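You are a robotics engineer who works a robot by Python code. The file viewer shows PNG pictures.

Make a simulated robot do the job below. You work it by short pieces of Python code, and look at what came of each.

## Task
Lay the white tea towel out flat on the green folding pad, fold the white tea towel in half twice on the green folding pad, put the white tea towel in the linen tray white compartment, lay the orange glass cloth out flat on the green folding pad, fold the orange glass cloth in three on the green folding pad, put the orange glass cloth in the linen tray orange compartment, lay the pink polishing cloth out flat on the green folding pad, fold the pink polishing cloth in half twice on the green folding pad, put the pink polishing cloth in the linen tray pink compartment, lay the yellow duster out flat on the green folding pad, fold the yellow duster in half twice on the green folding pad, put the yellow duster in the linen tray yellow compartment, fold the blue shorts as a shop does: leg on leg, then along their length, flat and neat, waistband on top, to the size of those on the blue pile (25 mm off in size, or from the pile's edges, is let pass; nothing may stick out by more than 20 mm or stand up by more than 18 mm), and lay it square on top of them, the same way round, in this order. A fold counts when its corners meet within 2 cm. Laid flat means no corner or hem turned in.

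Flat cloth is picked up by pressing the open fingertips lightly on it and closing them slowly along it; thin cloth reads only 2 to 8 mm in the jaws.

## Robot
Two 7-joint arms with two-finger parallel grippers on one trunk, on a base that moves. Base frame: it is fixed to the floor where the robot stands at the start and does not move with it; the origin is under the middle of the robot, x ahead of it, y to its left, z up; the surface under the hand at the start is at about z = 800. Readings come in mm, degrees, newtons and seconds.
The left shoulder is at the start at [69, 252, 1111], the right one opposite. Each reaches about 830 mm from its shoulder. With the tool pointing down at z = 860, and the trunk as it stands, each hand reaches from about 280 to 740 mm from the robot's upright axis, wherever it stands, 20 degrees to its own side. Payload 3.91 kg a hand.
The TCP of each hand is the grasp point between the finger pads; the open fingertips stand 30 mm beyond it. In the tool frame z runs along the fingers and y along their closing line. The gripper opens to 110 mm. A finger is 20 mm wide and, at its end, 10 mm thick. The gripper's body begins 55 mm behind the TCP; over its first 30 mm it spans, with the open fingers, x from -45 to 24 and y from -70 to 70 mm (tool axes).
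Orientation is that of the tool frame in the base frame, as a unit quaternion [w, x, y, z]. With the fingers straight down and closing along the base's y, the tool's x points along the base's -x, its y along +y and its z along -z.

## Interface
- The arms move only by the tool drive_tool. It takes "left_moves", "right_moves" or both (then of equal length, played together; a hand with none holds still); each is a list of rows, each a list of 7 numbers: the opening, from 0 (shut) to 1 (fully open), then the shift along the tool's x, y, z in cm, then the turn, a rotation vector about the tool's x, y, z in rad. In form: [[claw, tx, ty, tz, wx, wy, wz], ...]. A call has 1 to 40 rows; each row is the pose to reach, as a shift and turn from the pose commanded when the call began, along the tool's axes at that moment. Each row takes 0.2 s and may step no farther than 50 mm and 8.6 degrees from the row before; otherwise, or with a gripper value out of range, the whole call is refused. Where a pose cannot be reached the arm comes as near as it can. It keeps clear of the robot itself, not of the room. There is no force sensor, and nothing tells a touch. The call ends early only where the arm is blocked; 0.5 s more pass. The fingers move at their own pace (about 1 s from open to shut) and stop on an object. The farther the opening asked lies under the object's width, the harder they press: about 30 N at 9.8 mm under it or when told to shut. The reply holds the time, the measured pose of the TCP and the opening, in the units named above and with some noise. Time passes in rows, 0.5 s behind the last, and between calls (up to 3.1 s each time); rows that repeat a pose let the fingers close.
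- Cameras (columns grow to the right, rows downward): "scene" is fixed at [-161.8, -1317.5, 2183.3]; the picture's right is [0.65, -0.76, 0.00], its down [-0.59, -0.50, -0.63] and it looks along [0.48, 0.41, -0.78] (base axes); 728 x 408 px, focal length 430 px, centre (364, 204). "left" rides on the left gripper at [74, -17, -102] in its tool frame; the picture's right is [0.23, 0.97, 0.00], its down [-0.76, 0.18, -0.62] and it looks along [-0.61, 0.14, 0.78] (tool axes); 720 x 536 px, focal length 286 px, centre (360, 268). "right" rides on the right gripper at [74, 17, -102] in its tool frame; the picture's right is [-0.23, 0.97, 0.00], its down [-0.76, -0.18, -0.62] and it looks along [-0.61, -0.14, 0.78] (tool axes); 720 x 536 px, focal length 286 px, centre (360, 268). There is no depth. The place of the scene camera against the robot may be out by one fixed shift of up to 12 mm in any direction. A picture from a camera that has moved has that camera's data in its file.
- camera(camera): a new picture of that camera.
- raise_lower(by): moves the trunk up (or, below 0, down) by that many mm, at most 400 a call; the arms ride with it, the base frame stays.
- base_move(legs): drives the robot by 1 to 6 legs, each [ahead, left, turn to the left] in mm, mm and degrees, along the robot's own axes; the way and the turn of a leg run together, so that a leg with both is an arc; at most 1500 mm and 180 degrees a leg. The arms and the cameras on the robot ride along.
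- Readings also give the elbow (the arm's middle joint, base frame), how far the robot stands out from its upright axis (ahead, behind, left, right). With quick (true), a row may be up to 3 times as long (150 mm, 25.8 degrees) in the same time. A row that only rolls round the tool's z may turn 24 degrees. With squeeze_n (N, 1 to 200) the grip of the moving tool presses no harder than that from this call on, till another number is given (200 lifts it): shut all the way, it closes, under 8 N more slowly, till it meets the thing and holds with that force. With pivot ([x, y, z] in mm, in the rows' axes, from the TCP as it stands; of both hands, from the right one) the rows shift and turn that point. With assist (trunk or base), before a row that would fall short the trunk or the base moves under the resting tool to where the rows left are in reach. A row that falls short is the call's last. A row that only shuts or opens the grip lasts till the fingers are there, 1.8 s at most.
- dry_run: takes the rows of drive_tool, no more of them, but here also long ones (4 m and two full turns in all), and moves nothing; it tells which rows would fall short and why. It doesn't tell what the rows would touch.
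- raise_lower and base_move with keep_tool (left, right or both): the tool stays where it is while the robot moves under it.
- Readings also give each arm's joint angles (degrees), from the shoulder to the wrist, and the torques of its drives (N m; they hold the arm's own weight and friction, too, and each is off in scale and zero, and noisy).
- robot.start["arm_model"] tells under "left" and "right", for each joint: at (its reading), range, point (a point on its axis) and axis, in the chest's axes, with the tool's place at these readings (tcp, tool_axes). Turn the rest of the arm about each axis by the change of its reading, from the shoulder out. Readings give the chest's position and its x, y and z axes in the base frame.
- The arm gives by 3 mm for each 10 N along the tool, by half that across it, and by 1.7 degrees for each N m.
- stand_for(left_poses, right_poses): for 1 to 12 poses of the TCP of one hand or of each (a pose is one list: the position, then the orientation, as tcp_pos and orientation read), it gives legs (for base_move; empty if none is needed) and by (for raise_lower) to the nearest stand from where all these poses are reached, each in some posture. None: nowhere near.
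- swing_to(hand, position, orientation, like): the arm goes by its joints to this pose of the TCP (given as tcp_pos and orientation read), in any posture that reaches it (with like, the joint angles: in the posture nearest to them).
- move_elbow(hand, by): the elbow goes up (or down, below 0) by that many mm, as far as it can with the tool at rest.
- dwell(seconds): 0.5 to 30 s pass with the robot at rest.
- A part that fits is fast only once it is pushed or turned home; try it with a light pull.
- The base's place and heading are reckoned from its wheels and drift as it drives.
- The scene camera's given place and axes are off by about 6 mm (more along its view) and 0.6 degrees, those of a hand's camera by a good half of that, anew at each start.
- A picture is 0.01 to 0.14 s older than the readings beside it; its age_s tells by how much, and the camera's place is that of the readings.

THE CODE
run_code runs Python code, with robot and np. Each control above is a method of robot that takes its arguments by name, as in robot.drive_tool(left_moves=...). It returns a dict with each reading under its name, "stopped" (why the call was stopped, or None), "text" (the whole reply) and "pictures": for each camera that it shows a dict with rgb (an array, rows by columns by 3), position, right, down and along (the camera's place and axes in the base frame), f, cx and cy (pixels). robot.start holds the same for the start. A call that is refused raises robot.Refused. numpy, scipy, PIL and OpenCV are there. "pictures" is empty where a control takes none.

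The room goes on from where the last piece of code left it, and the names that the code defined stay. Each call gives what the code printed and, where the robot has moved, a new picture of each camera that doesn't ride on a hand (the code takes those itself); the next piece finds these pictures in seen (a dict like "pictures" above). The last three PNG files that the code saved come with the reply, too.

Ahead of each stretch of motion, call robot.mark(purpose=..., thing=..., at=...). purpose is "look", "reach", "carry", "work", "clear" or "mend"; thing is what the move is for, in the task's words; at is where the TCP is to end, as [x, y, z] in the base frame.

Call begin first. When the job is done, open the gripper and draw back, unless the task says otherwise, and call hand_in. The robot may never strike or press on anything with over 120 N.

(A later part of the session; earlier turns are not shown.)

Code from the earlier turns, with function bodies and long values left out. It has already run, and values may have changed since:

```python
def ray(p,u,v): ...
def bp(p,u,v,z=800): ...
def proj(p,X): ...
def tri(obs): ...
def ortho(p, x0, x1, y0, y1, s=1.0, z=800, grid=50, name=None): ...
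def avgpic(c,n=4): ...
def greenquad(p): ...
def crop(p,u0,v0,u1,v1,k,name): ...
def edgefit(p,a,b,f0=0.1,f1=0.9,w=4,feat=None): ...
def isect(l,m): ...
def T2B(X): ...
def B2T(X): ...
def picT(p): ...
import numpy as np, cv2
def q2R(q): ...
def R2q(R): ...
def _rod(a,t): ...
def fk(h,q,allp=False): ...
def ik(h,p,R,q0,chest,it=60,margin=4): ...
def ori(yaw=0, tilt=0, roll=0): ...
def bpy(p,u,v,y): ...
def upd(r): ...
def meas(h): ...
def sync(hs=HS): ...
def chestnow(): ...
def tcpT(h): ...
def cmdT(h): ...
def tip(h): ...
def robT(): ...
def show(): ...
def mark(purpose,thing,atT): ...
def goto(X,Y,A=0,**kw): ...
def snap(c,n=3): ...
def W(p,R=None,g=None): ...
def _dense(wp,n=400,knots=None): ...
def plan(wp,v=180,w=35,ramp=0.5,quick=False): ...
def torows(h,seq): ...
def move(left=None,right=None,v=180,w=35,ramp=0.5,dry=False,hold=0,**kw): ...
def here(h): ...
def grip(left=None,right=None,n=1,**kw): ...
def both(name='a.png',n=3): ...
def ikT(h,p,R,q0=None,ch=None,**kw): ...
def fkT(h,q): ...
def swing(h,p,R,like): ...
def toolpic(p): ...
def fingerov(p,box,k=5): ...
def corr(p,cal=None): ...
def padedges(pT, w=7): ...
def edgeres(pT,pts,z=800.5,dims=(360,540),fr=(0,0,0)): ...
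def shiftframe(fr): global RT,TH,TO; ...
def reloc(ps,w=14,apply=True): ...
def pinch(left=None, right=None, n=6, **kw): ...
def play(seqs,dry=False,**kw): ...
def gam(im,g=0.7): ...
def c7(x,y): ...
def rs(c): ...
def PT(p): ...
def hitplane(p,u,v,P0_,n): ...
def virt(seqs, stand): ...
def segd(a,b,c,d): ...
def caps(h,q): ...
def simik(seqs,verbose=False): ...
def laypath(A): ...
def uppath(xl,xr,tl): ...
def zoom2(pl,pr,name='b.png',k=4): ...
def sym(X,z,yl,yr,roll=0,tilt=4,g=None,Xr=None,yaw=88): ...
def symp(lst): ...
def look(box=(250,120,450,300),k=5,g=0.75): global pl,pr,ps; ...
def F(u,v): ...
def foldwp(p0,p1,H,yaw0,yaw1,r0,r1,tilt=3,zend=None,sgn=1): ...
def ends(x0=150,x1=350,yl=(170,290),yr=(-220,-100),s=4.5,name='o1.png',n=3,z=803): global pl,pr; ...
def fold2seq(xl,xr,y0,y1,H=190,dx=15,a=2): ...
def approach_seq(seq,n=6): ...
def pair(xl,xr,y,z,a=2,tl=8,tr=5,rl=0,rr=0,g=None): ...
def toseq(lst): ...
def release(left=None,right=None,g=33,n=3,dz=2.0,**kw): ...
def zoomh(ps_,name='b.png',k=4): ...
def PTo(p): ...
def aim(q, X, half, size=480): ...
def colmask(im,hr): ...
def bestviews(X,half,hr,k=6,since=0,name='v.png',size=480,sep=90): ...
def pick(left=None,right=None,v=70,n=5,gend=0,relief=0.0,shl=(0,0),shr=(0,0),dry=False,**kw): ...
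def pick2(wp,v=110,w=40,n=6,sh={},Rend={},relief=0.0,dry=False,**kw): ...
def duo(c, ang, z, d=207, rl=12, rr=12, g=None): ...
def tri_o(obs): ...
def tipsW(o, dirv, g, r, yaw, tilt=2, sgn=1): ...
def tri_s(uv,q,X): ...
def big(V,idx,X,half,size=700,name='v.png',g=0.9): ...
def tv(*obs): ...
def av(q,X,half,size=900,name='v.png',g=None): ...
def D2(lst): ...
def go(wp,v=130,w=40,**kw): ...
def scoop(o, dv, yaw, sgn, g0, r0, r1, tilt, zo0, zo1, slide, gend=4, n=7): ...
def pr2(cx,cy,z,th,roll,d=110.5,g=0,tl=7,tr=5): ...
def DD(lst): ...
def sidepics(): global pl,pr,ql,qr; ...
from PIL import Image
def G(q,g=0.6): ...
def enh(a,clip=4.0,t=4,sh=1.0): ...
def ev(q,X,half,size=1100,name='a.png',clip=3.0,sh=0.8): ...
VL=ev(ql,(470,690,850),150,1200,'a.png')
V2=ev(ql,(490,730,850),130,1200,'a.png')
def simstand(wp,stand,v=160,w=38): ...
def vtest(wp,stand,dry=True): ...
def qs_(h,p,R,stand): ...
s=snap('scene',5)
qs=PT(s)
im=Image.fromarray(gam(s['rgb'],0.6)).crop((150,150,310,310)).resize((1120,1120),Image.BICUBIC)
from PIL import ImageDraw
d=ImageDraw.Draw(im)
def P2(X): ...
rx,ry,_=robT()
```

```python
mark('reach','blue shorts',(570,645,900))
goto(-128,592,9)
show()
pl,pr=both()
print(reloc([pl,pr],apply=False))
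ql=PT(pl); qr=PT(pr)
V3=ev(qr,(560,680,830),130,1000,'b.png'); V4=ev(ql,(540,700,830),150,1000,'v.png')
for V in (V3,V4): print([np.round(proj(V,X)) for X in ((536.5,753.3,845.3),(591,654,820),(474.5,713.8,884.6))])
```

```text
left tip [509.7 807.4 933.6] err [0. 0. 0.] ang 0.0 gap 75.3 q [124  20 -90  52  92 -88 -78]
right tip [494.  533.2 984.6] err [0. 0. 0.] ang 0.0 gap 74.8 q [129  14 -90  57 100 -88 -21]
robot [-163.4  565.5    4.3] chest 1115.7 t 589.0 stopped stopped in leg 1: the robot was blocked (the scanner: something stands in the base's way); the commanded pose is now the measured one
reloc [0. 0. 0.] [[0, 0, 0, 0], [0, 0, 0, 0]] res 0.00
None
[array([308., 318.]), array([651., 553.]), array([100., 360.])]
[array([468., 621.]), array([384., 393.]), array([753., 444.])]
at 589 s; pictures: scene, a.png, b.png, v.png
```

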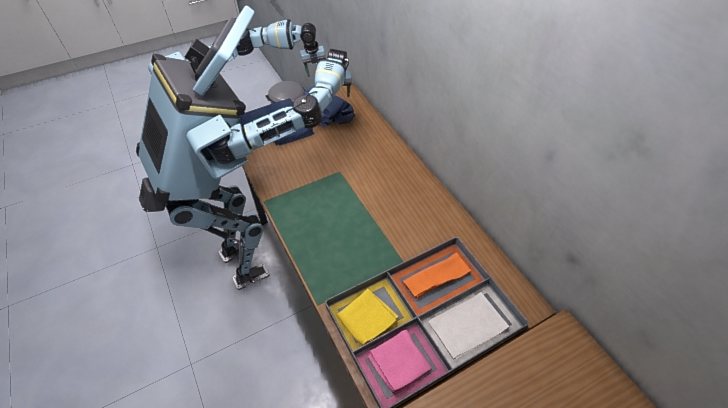

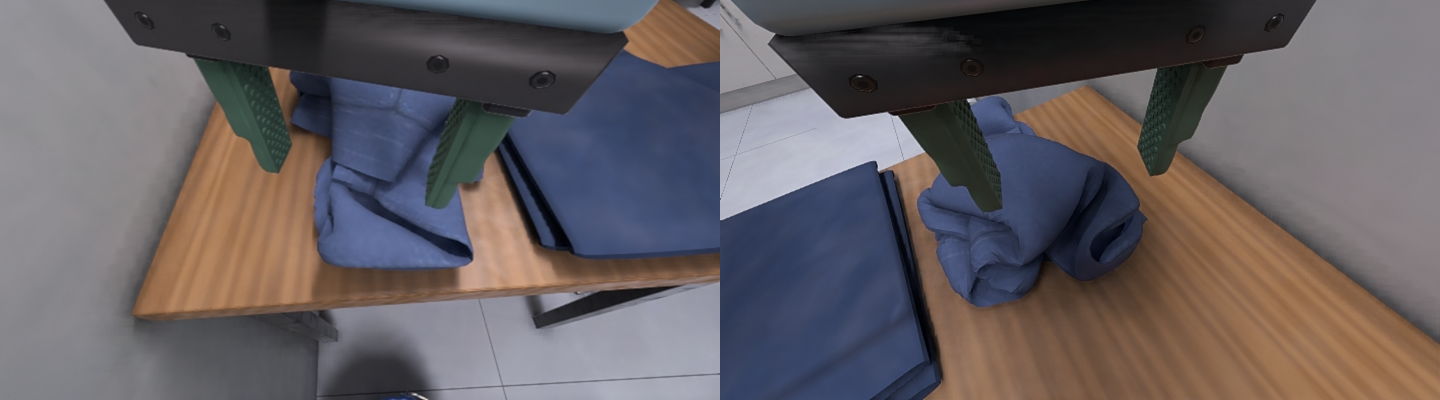

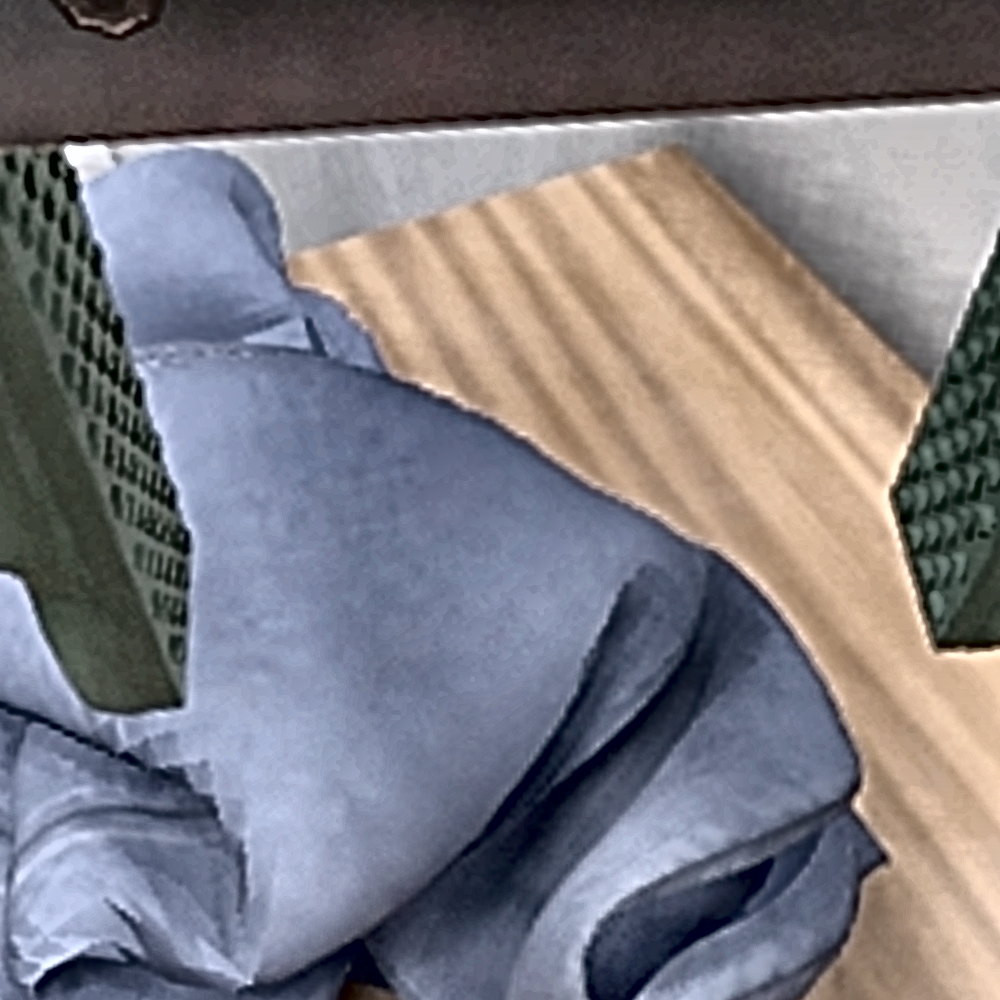

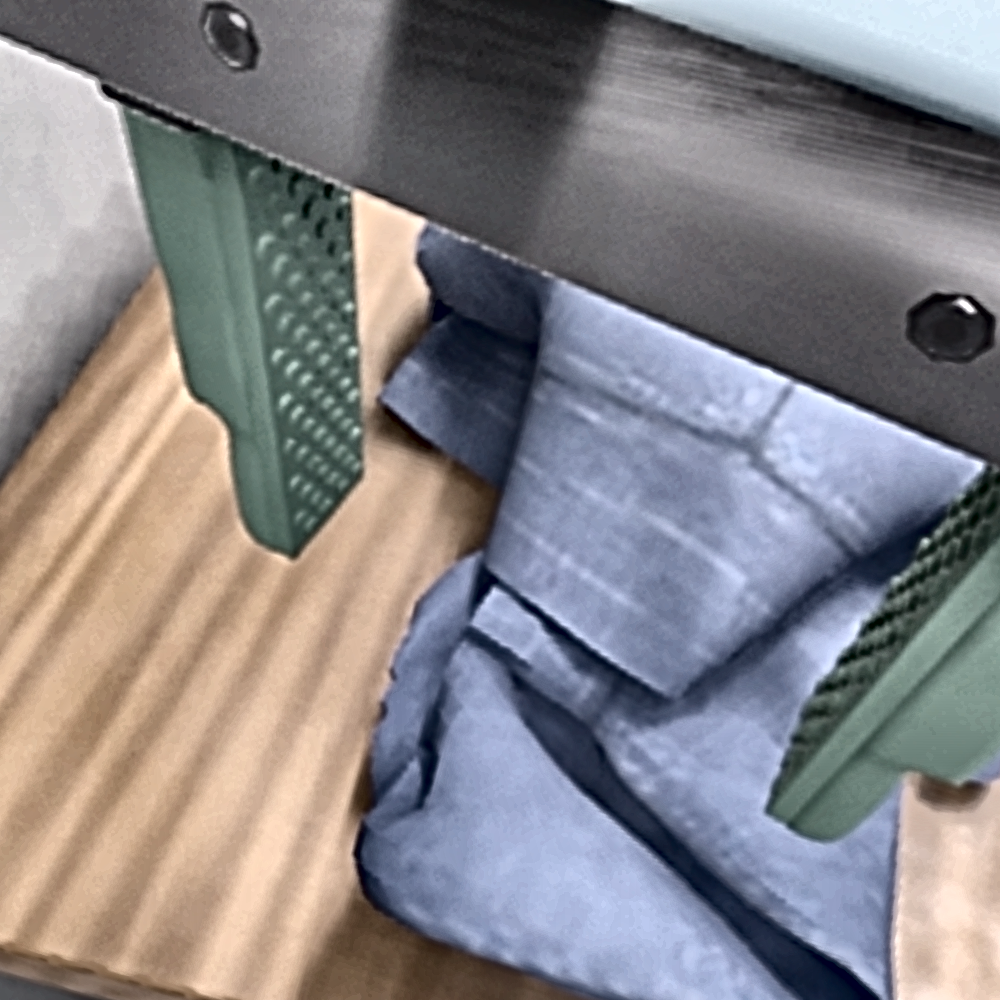

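```python
QL3=ql
VB2=ev(ql,(575,655,815),60,1000,'b.png',clip=2.0,sh=0.5)
print('B',tri([(VL,520,295),(V2,254,358),(V4,381,399)]))
print('B edge in', bp(V4,500,487,803), bp(V2,410,460,803))
print('B seam', bp(V4,447,318,815), bp(V4,447,318,805))
for st in [(-120,490,22),(-115,480,28),(-125,500,30)]:
    print(st)
    for y,t,r in ((-35,5,0),(-35,10,-3),(-35,15,-3),(145,-10,3),(145,-5,0)): print(' Bii',y,t,r,[np.round(x,0) for x in qs_('right',(576,648,804),ori(y,t,r),st)])
    for t,r in ((15,12),(20,25)): print(' A',t,r,[np.round(x,0) for x in qs_('left',(524,757,838),ori(-110,t,r),st)])
```

```text
B (array([592.35112248, 653.34800233, 817.4727772 ]), [array([ 1.5, -2.4]), array([0.9, 6.6]), array([ 0.6, -2.6])])
B edge in [546.15143273 672.51444759 803.        ] [548.58687143 671.30887625 803.        ]
B seam [581.50953301 605.54323477 815.        ] [584.8805951  594.13022228 805.        ]
(-120, 490, 22)
 Bii -35 5 0 [array([ 113.,   -6., -101.,   17.,   93.,  -80.,   80.]), np.float64(5.0)]
 Bii -35 10 -3 [array([ 115.,   -4., -105.,   25.,   92.,  -81.,   87.]), np.float64(14.0)]
 Bii -35 15 -3 [array([ 113.,   -9., -105.,   17.,   86.,  -81.,   86.]), np.float64(6.0)]
 Bii 145 -10 3 [array([ 114.,   -4., -104.,   26.,   90.,  -81.,  -92.]), np.float64(14.0)]
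 Bii 145 -5 0 [array([ 112.,  -11.,  -98.,    6.,   91.,  -80., -106.]), np.float64(10.0)]
 A 15 12 [array([ 113.,  -13.,  -87.,    6.,  104.,  -80., -115.]), np.float64(20.0)]
 A 20 25 [array([ 108.,    6.,  -79.,   38.,  100.,  -66., -101.]), np.float64(0.0)]
(-115, 480, 28)
 Bii -35 5 0 [array([ 115.,   10., -102.,   39.,   92.,  -79.,   93.]), np.float64(0.0)]
 Bii -35 10 -3 [array([ 115.,    6., -104.,   34.,   89.,  -82.,   93.]), np.float64(0.0)]
 Bii -35 15 -3 [array([ 116.,    5., -105.,   38.,   85.,  -82.,   98.]), np.float64(0.0)]
 Bii 145 -10 3 [array([ 115.,    6., -102.,   34.,   87.,  -83.,  -87.]), np.float64(0.0)]
 Bii 145 -5 0 [array([114.,  10., -99.,  39.,  89., -80., -87.]), np.float64(0.0)]
 A 15 12 [array([ 113.,   -7.,  -93.,   29.,  114.,  -78., -119.]), np.float64(86.0)]
 A 20 25 [array([ 111.,  -15.,  -76.,    6.,  103.,  -71., -120.]), np.float64(7.0)]
(-125, 500, 30)
 Bii -35 5 0 [array([ 116.,   18., -102.,   47.,   92.,  -79.,   95.]), np.float64(0.0)]
 Bii -35 10 -3 [array([ 116.,   14., -104.,   44.,   89.,  -82.,   96.]), np.float64(0.0)]
 Bii -35 15 -3 [array([ 117.,   14., -105.,   47.,   84.,  -82.,  100.]), np.float64(0.0)]
 Bii 145 -10 3 [array([ 115.,   14., -102.,   44.,   87.,  -82.,  -84.]), np.float64(0.0)]
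 Bii 145 -5 0 [array([115.,  18., -99.,  47.,  89., -80., -85.]), np.float64(0.0)]
 A 15 12 [array([118.,   8., -99.,  67., 112., -66., -84.]), np.float64(139.0)]
 A 20 25 [array([ 110.,  -11.,  -84.,   22.,  106.,  -64., -109.]), np.float64(19.0)]
at 589 s; pictures: b.png
```

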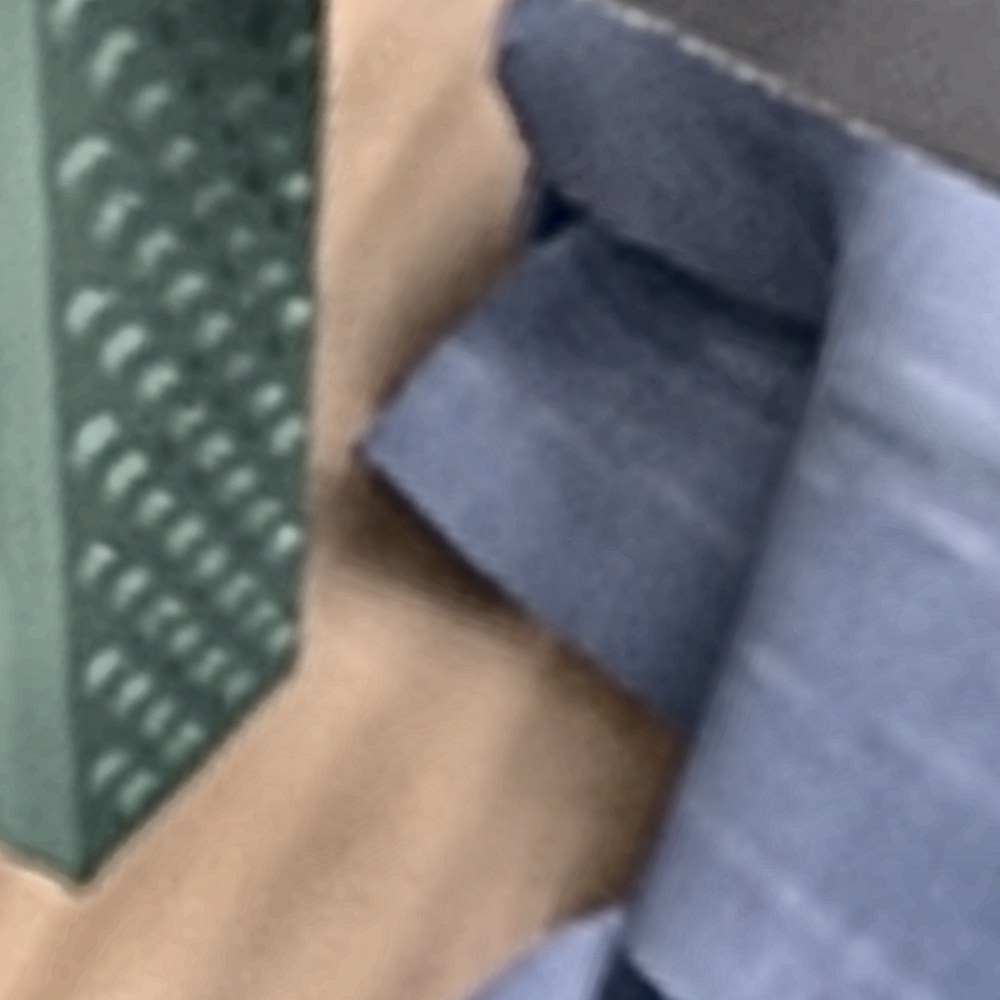

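```python
mark('reach','blue shorts',(580,650,880))
goto(-122,488,27)
show()
sync(['left','right'])
go({'left':[W((430,900,950),ori(-95,3,5),60),W((450,860,960),ori(-100,5,5),40)],
    'right':[W((560,665,950),ori(130,-3,0),55),W((580,650,885),ori(158,-6,2),38)]},v=150,w=38)
pl,pr=both()
ql=PT(pl); qr=PT(pr)
V5=ev(qr,(575,650,815),70,1000,'b.png',clip=2,sh=0.5); V6=ev(ql,(540,700,830),130,1000,'v.png')
for V in (V5,V6): print([np.round(proj(V,X)) for X in ((536.5,753.3,845.3),(592,653.5,817.5),(474.5,713.8,884.6))])
```

```text
left tip [407.7 967.7 935.7] err [0. 0. 0.] ang 0.0 gap 75.3 q [124  20 -90  52  92 -88 -78]
right tip [497.9 708.4 985.1] err [0. 0. 0.] ang 0.0 gap 74.8 q [129  14 -90  57 100 -88 -21]
robot [-122.8  491.1   26.5] chest 1116.2 t 590.7 stopped None
sim [  0.3 126.1]
DRY 12 every row is in reach
left tip [450.9 858.8 958.7] err [ 0.9 -1.3 -1.3] ang 0.2 gap 40.4 q [124   3 -85  36  94 -93 -93]
right tip [580.3 649.6 884.5] err [ 0.3 -0.5 -0.5] ang 0.2 gap 37.9 q [ 121    7  -98   34   91  -88 -104]
robot [-122.6  490.8   26.6] chest 1116.4 t 594.0 stopped None
[array([1018., -150.]), array([584., 587.]), array([ 554., -617.])]
[array([423., 602.]), array([400., 387.]), array([756., 435.])]
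at 594 s; pictures: scene, a.png, b.png, v.png
```

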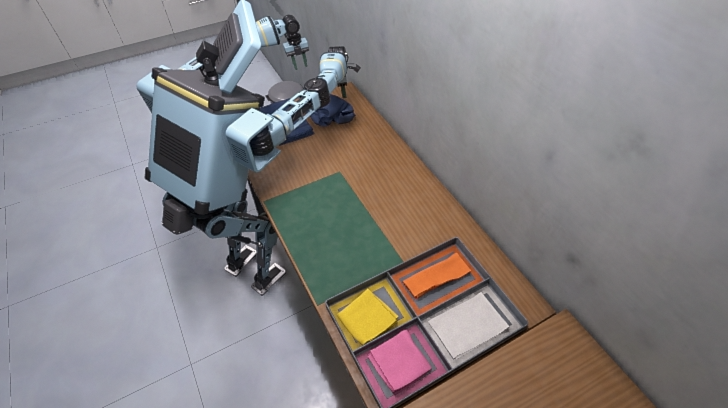

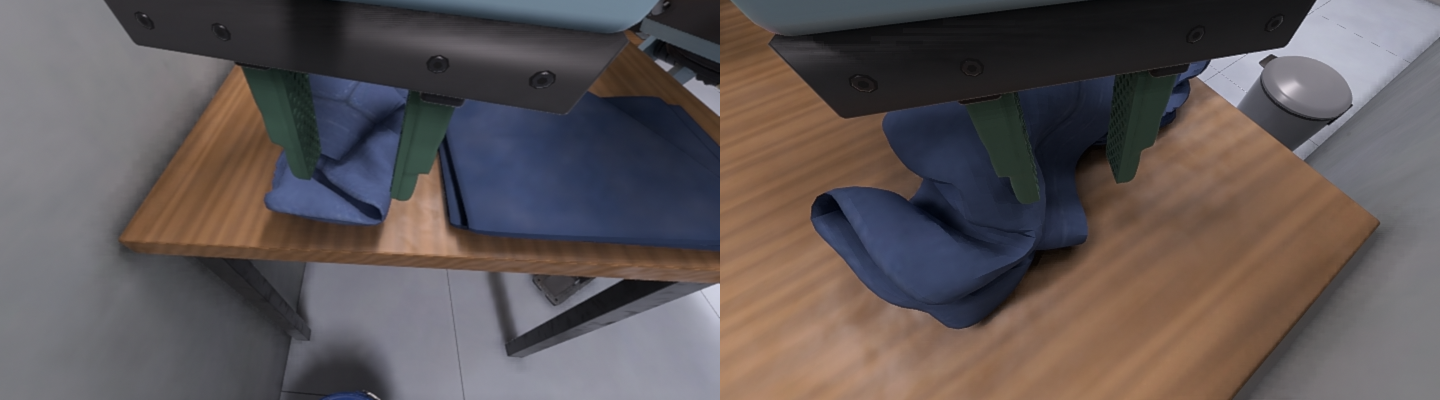

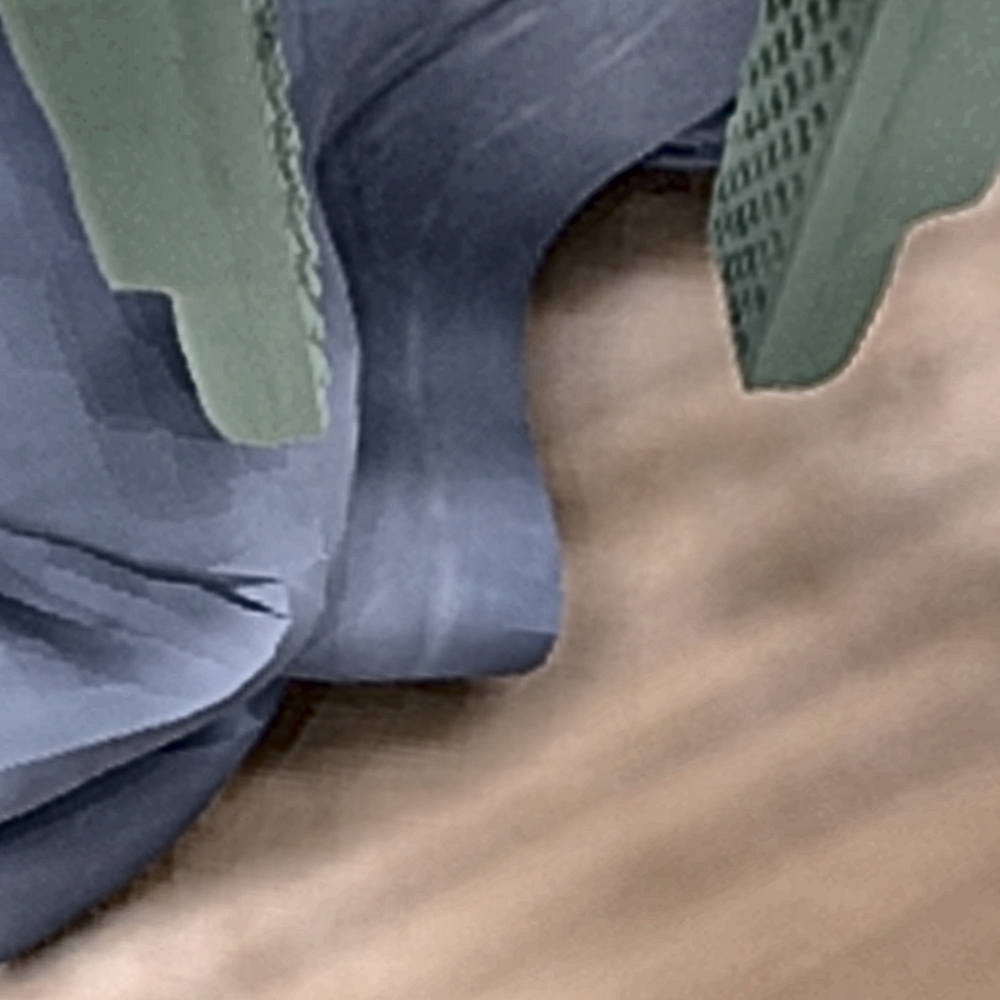

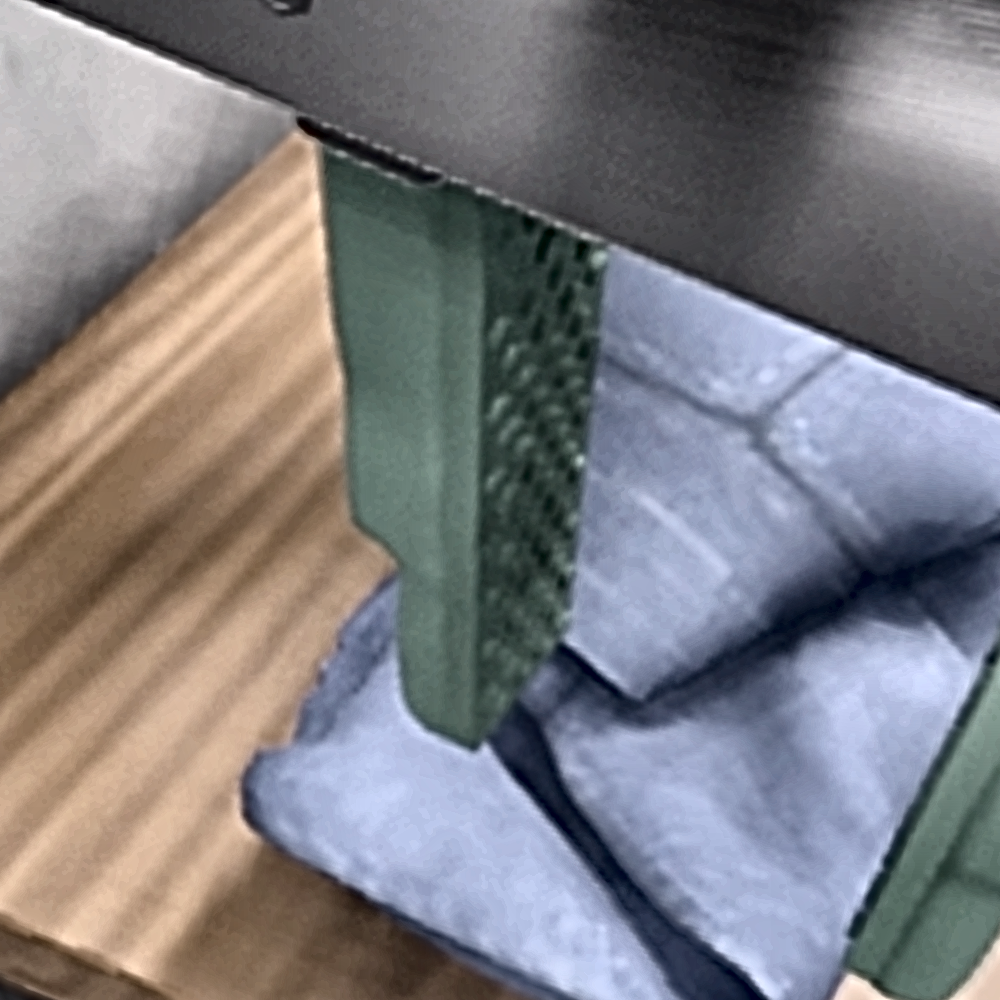

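```python
pr=snap('right',16); qr=PT(pr); QR5=qr
V5=ev(qr,(590,645,815),45,1000,'b.png',clip=1.5,sh=0.4)
a=ortho(G(qr),520,640,580,720,8,z=812,grid=10,name='a.png')
print(qr['position'])
print('T in V6',bp(V6,765,428,884.6))
print('table corner',bp(qr,*np.array([720-1-(1379-720),536-1-(222+136)]),800))
```

```text
[ 631.74206306  618.18782018 1024.06328014]
T in V6 [473.43103958 710.8359757  884.6       ]
table corner [715.25314822 835.48021627 800.        ]
at 594 s; pictures: b.png, a.png
```

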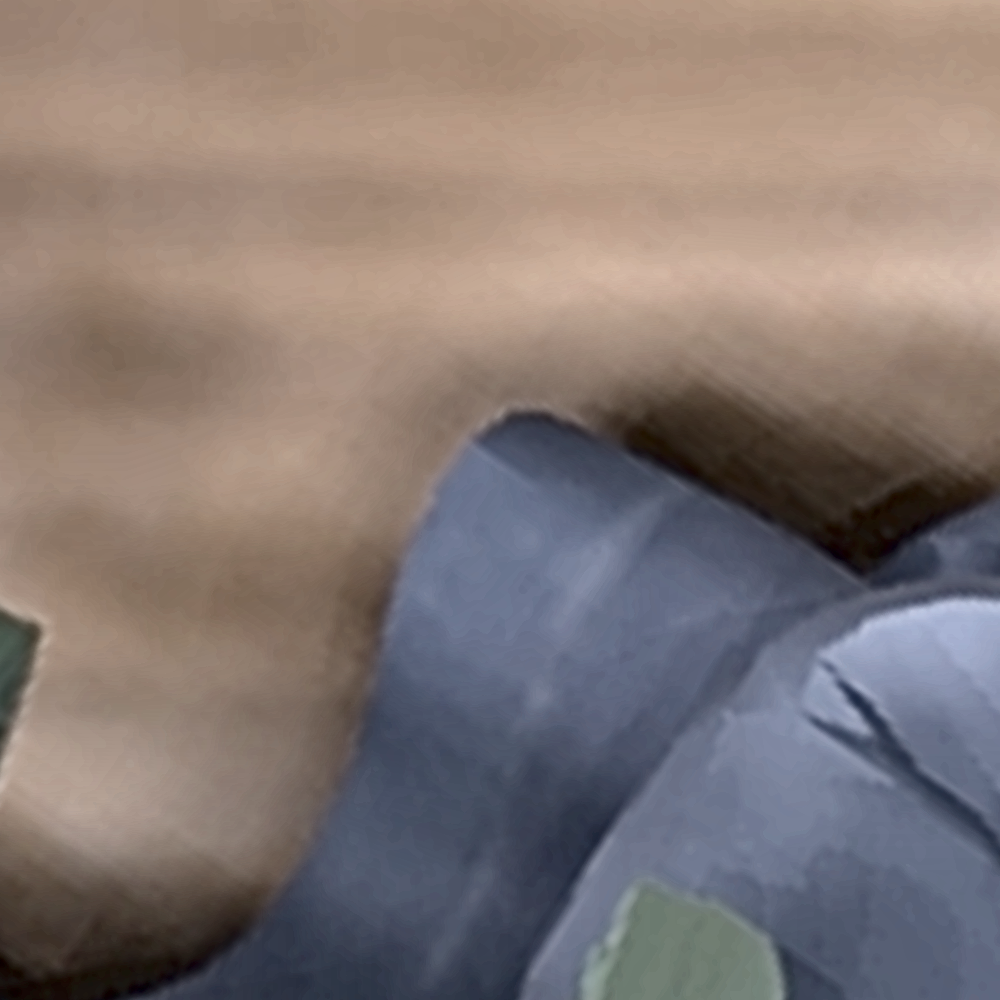

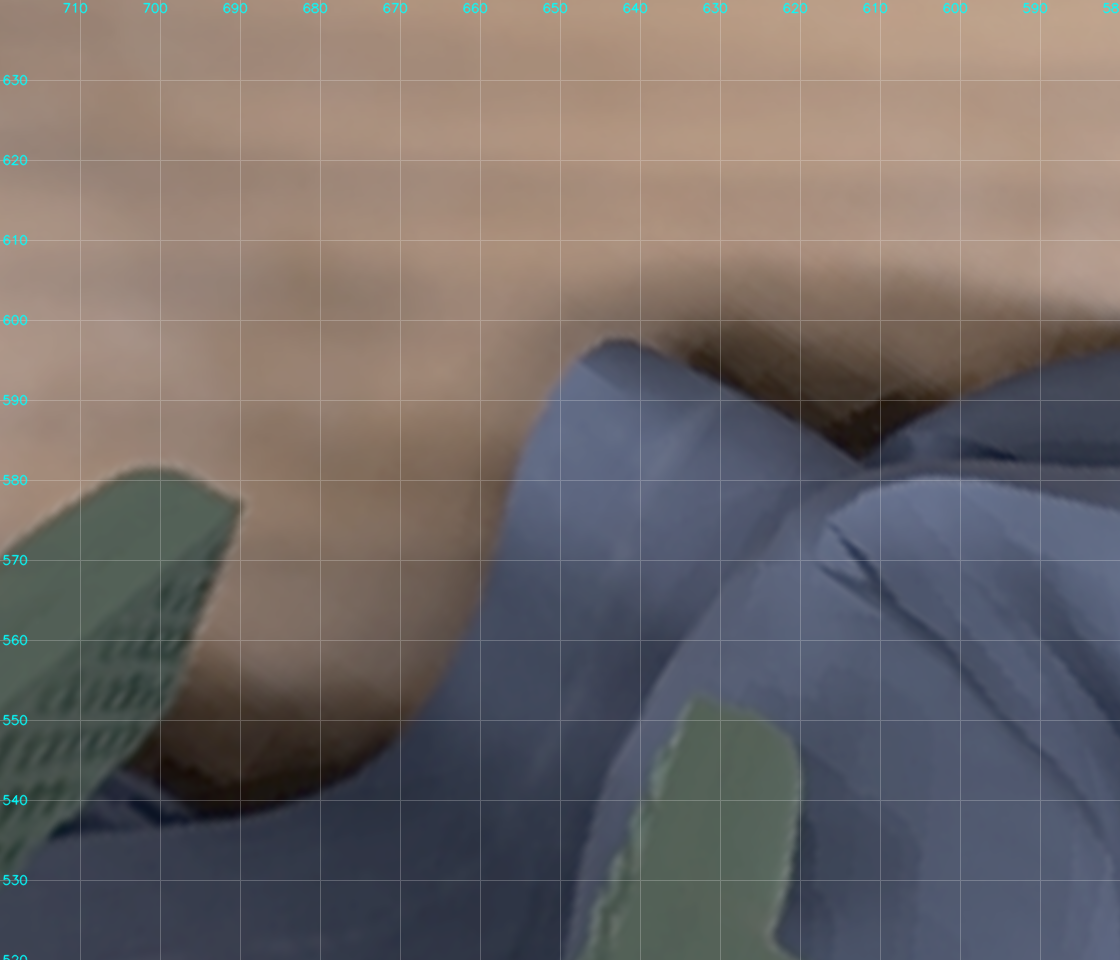

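```python
mark('reach','blue shorts',(580,645,803))
dv=np.array([np.cos(np.radians(248)),np.sin(np.radians(248))])
o=np.array([583.,653.])-13*dv
rows=scoop(o,dv,158,1,31,4,9,-9,802,802,4)
p0,R0,_=rows[0]
wp={'right':[W(p0+np.array([2,5,40]),R0,31),W(p0,R0,31)]}
s=plan(wp,90,38); s['right']=list(s['right'])+rows
print(simik(s)); play(s,dry=True)
for w in rows: print(np.round(w[0],1),w[2])
```

```text
(np.float64(2.646242776884223), np.float64(105.2685766395843))
DRY 17 every row is in reach
[582.1 650.7 803.1] 31.0
[581.6 649.5 803. ] 27.142857142857142
[581.1 648.2 802.9] 23.285714285714285
[580.6 646.9 802.9] 19.42857142857143
[580.  645.7 802.8] 15.571428571428573
[579.5 644.4 802.7] 11.714285714285715
[579.  643.2 802.5] 7.857142857142858
[578.5 641.9 802.3] 0
[578.5 641.9 802.3] 0
at 594 s; pictures: scene
```

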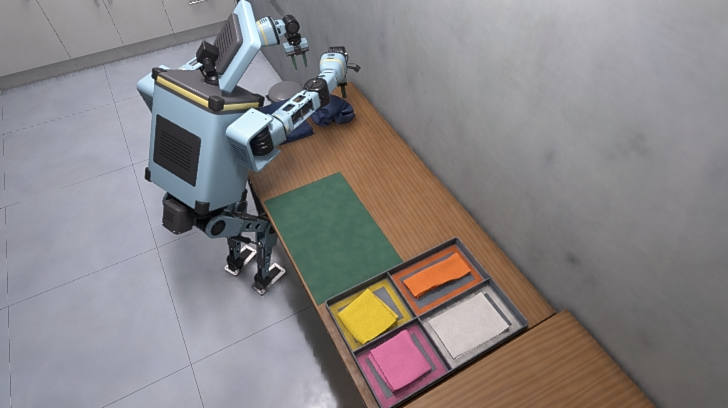

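```python
go(wp,v=90,w=38)
pr=snap('right',6); qr=PT(pr)
Image.fromarray(enh(gam(pr['rgb'][::-1,::-1][130:450,160:560],0.6),2,3,0.4)).resize((1200,960),Image.BICUBIC).save('a.png')
```

```text
sim [  0.3 105.3]
DRY 8 every row is in reach
left tip [450.7 859.2 958.8] err [ 0.8 -0.9 -1.2] ang 0.2 gap 40.4 q [124   3 -85  36  94 -93 -93]
right tip [582.9 651.6 802.6] err [ 0.8  0.9 -0.4] ang 0.2 gap 31.1 q [ 113    1  -99   23   86  -82 -107]
robot [-122.6  490.8   26.6] chest 1116.4 t 595.8 stopped None
at 596 s; pictures: scene, a.png
```

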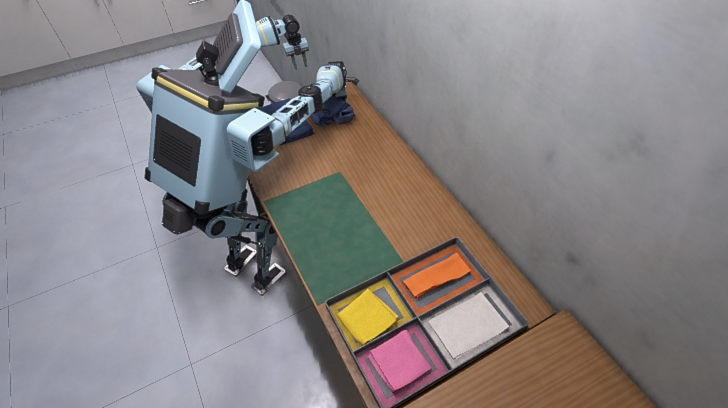

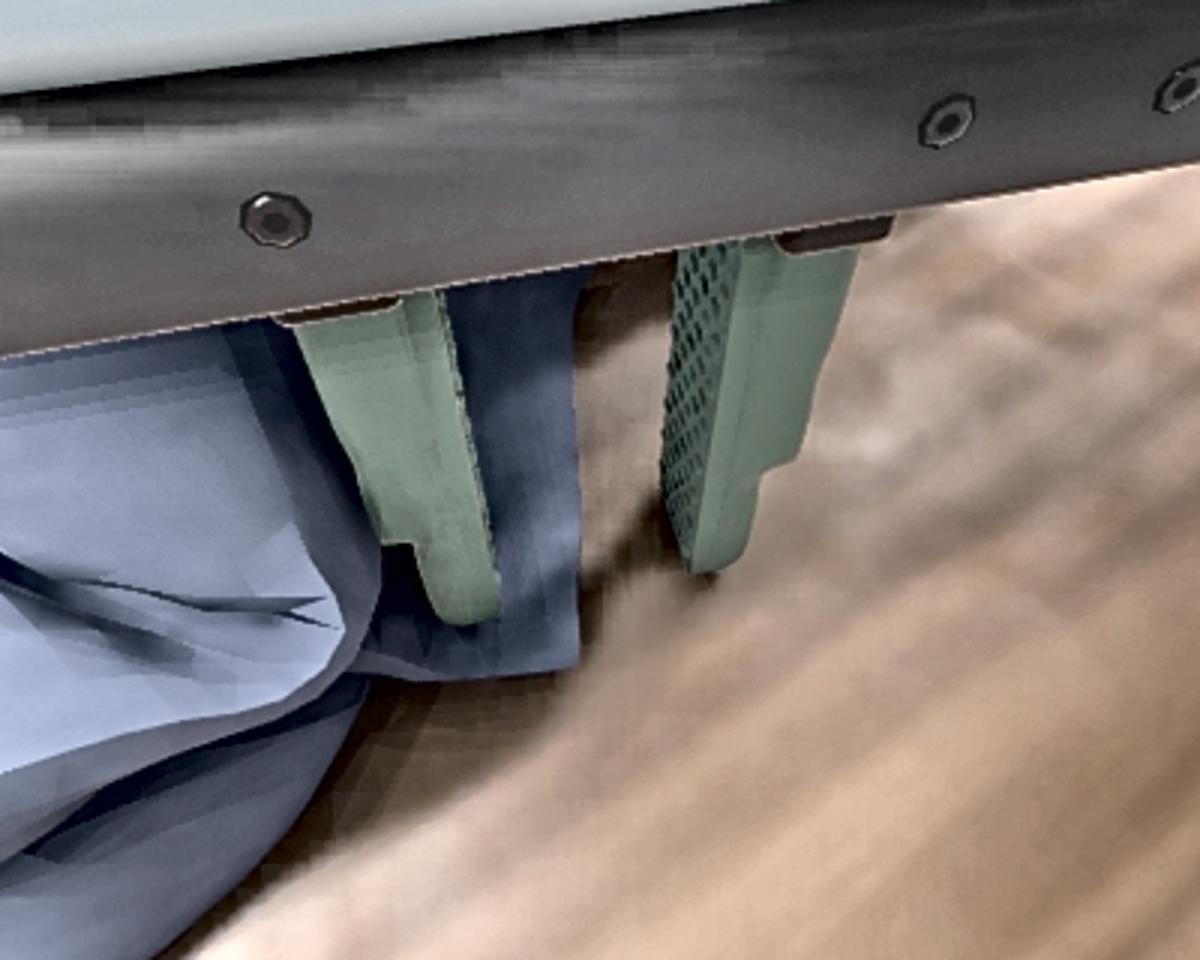

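```python
rows=scoop(o,dv,158,1,31,4,10,-9,801.5,801.5,-1)
play({'right':rows[1:]}); show()
mark('carry','blue shorts',(585,600,900))
go({'right':[W((581,640,830),ori(158,-9,9),0),W((585,620,870),ori(158,-9,6),0)]},v=80,w=38)
pr=snap('right',6); qr=PT(pr)
Image.fromarray(enh(gam(pr['rgb'][::-1,::-1][130:536,60:660],0.6),2,3,0.4)).resize((1500,1015),Image.BICUBIC).save('a.png')
```

```text
left tip [449.  859.6 957.6] err [-0.9 -0.4 -2.4] ang 0.2 gap 40.4 q [124   3 -85  36  94 -93 -93]
right tip [577.  637.9 804.4] err [-0.   0.1  2.7] ang 1.1 gap 2.1 q [ 113   -6 -108   10   94  -85 -113]
robot [-122.6  490.8   26.6] chest 1118.5 t 597.9 stopped None
sim [  3.7 106.9]
DRY 8 every row is in reach
left tip [449.2 859.9 957.9] err [-0.7 -0.1 -2.1] ang 0.3 gap 40.4 q [125   3 -86  36  95 -92 -93]
right tip [585.1 619.2 870.9] err [-0.2 -1.1  0.9] ang 0.8 gap 2.1 q [ 120   11  -99   41   87  -88 -101]
robot [-122.6  490.8   26.6] chest 1116.2 t 599.9 stopped None
at 600 s; pictures: scene, a.png
```

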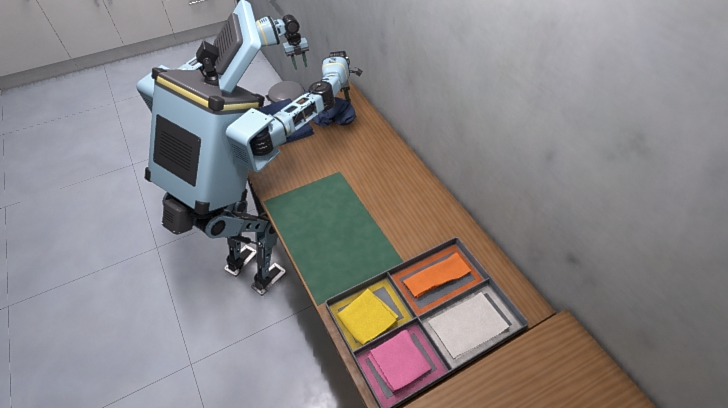

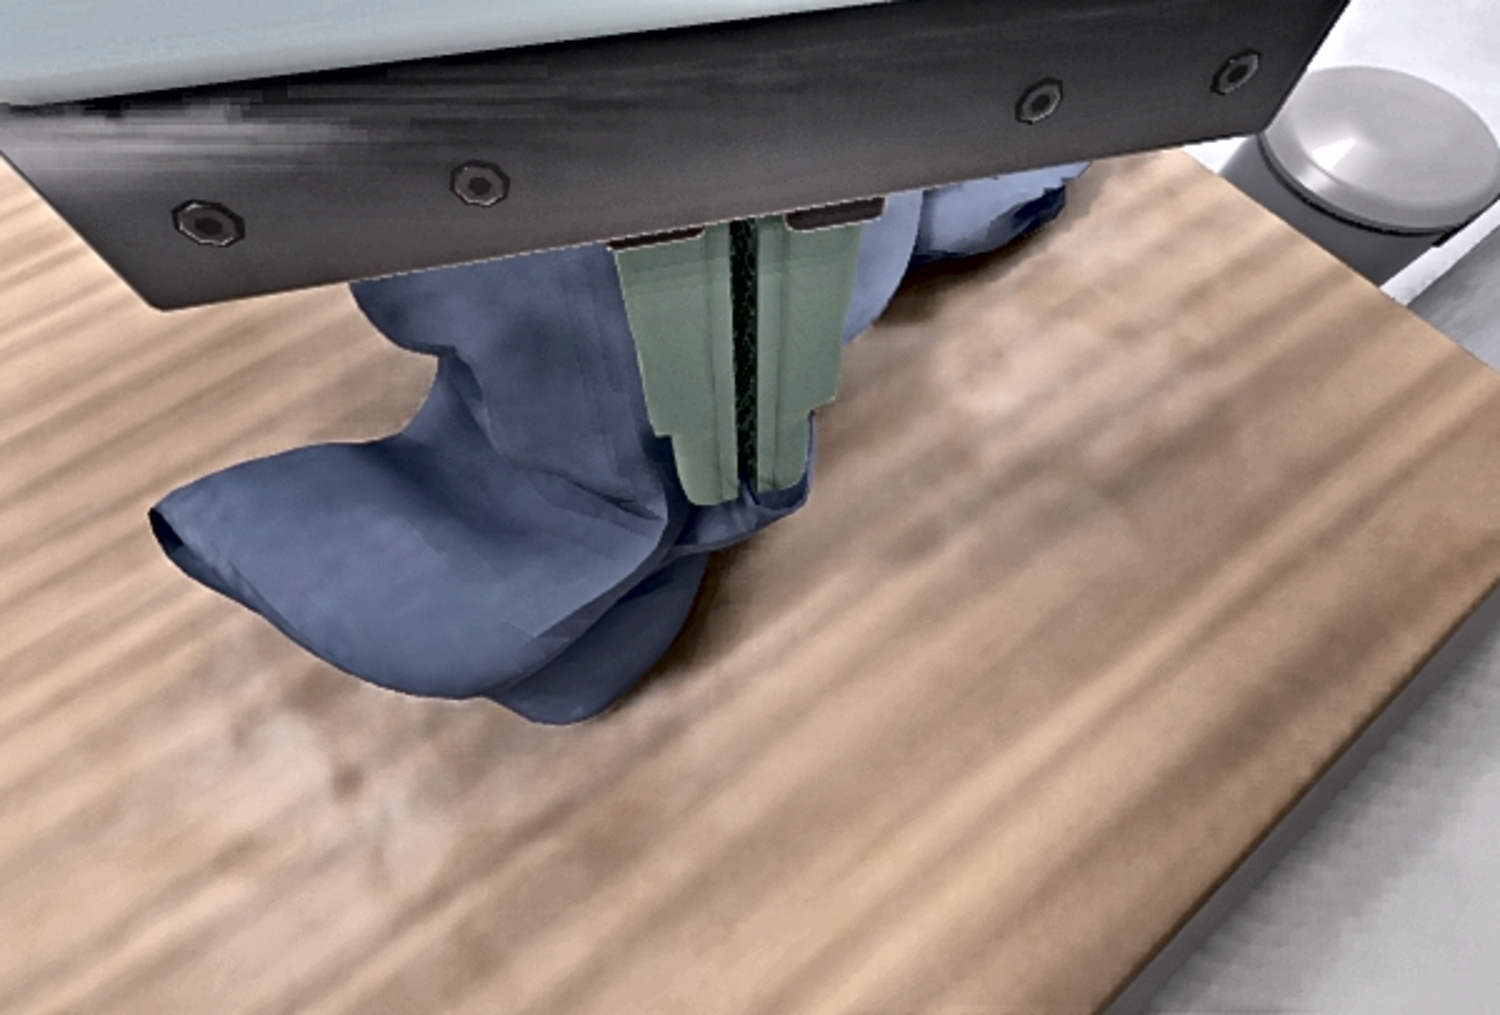

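```python
pr=snap('right',16); pl=snap('left',9); qr=PT(pr); ql=PT(pl)
Image.fromarray(enh(gam(pr['rgb'][::-1,::-1][280:380,300:420],0.5),2,2,0.4)).resize((1200,1000),Image.BICUBIC).save('a.png')
V6=ev(ql,(540,700,850),130,1000,'v.png')
look((280,40,380,140),10)
```

```text
at 600 s; pictures: v.png, a.png, b.png
```

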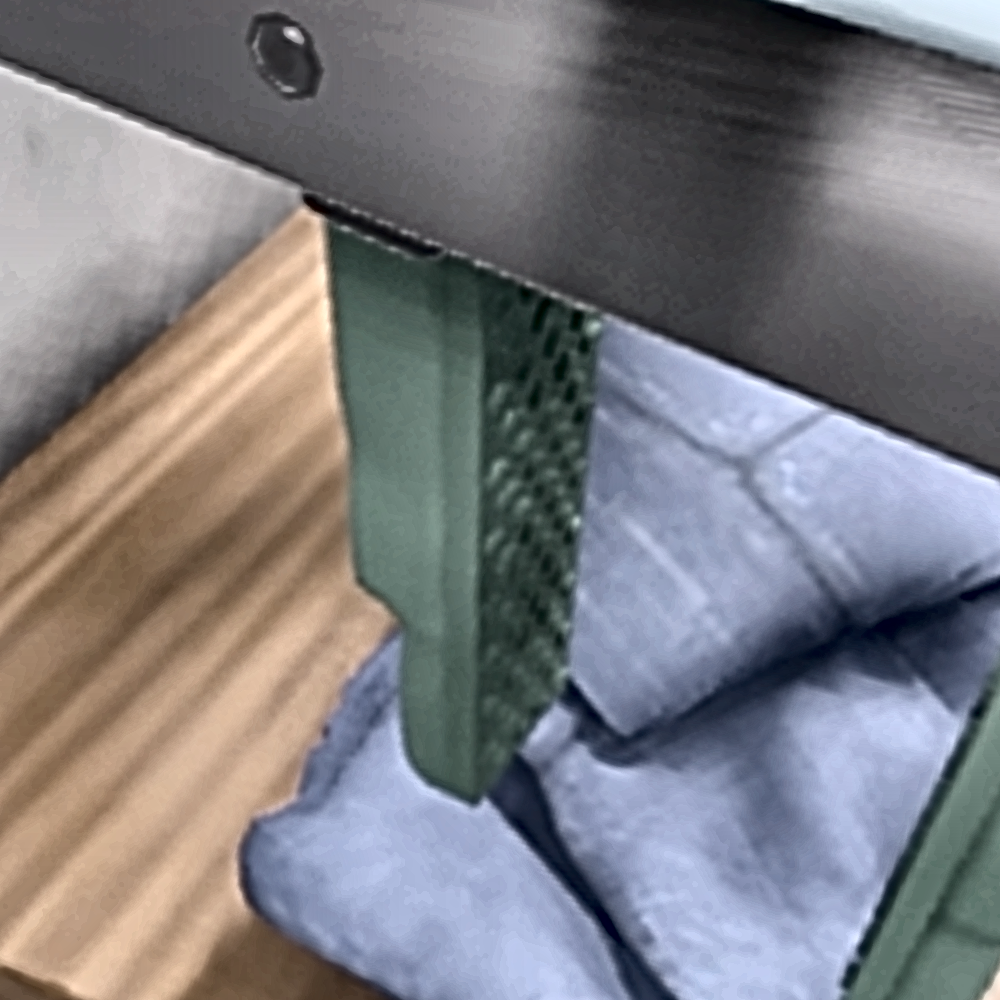

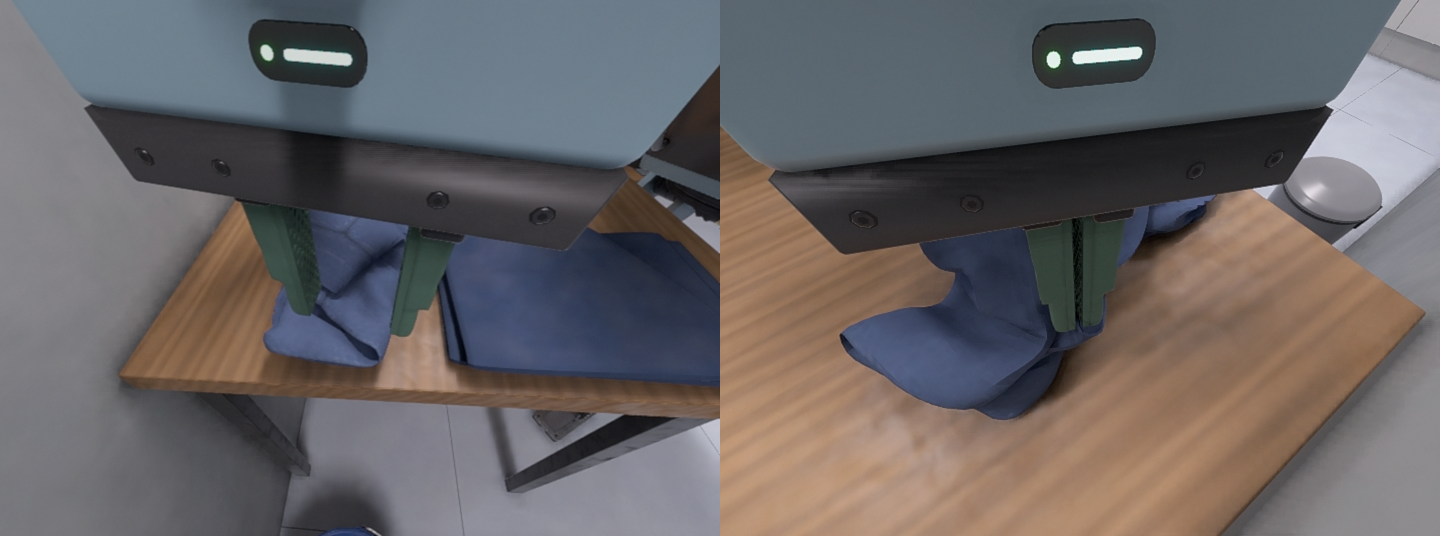

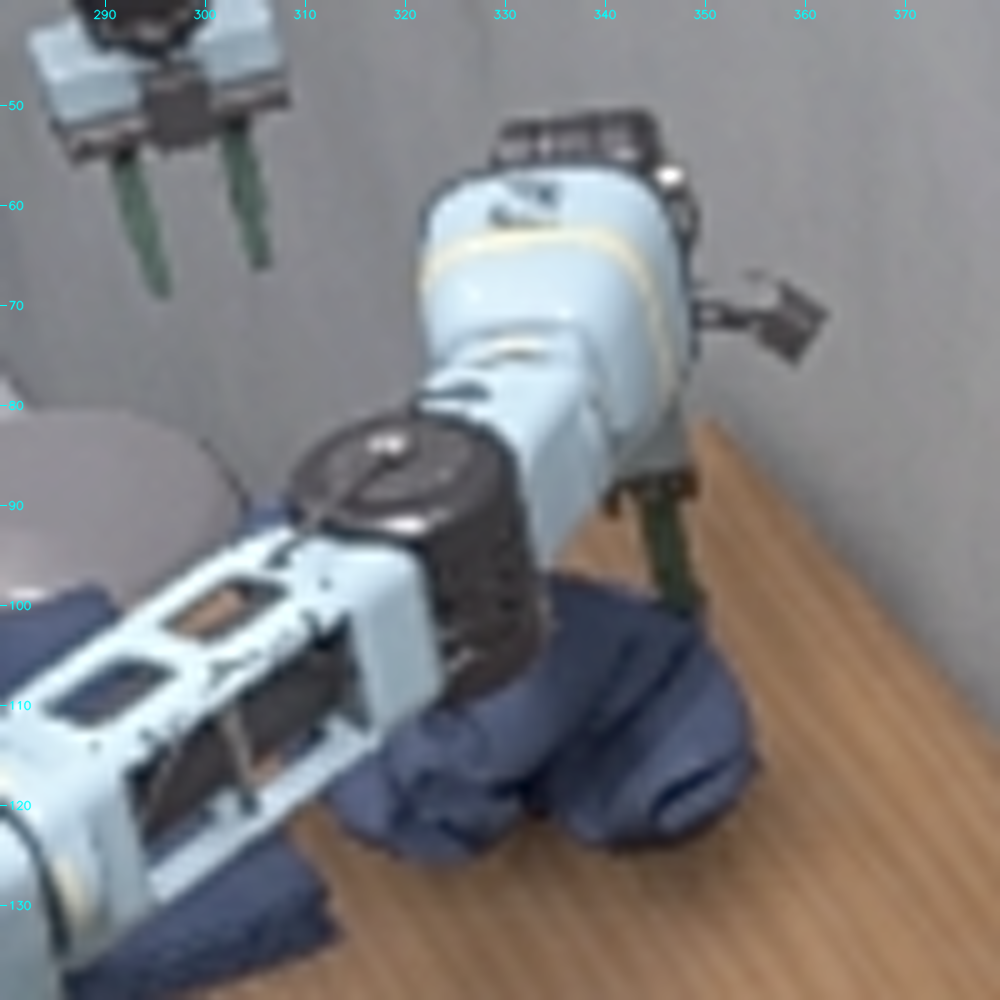

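```python
def fz(p,name='a.png',k=10,box=(300,280,420,380),g=0.5):
    a=gam(p['rgb'][::-1,::-1][box[1]:box[3],box[0]:box[2]],g)
    a=np.asarray(Image.fromarray(a).resize((a.shape[1]*k,a.shape[0]*k),Image.BICUBIC))
    a=enh(a,2,2,0.5)
    if name: Image.fromarray(a).save(name)
    return a
_=fz(pr)
```

```text
at 600 s; pictures: a.png
```

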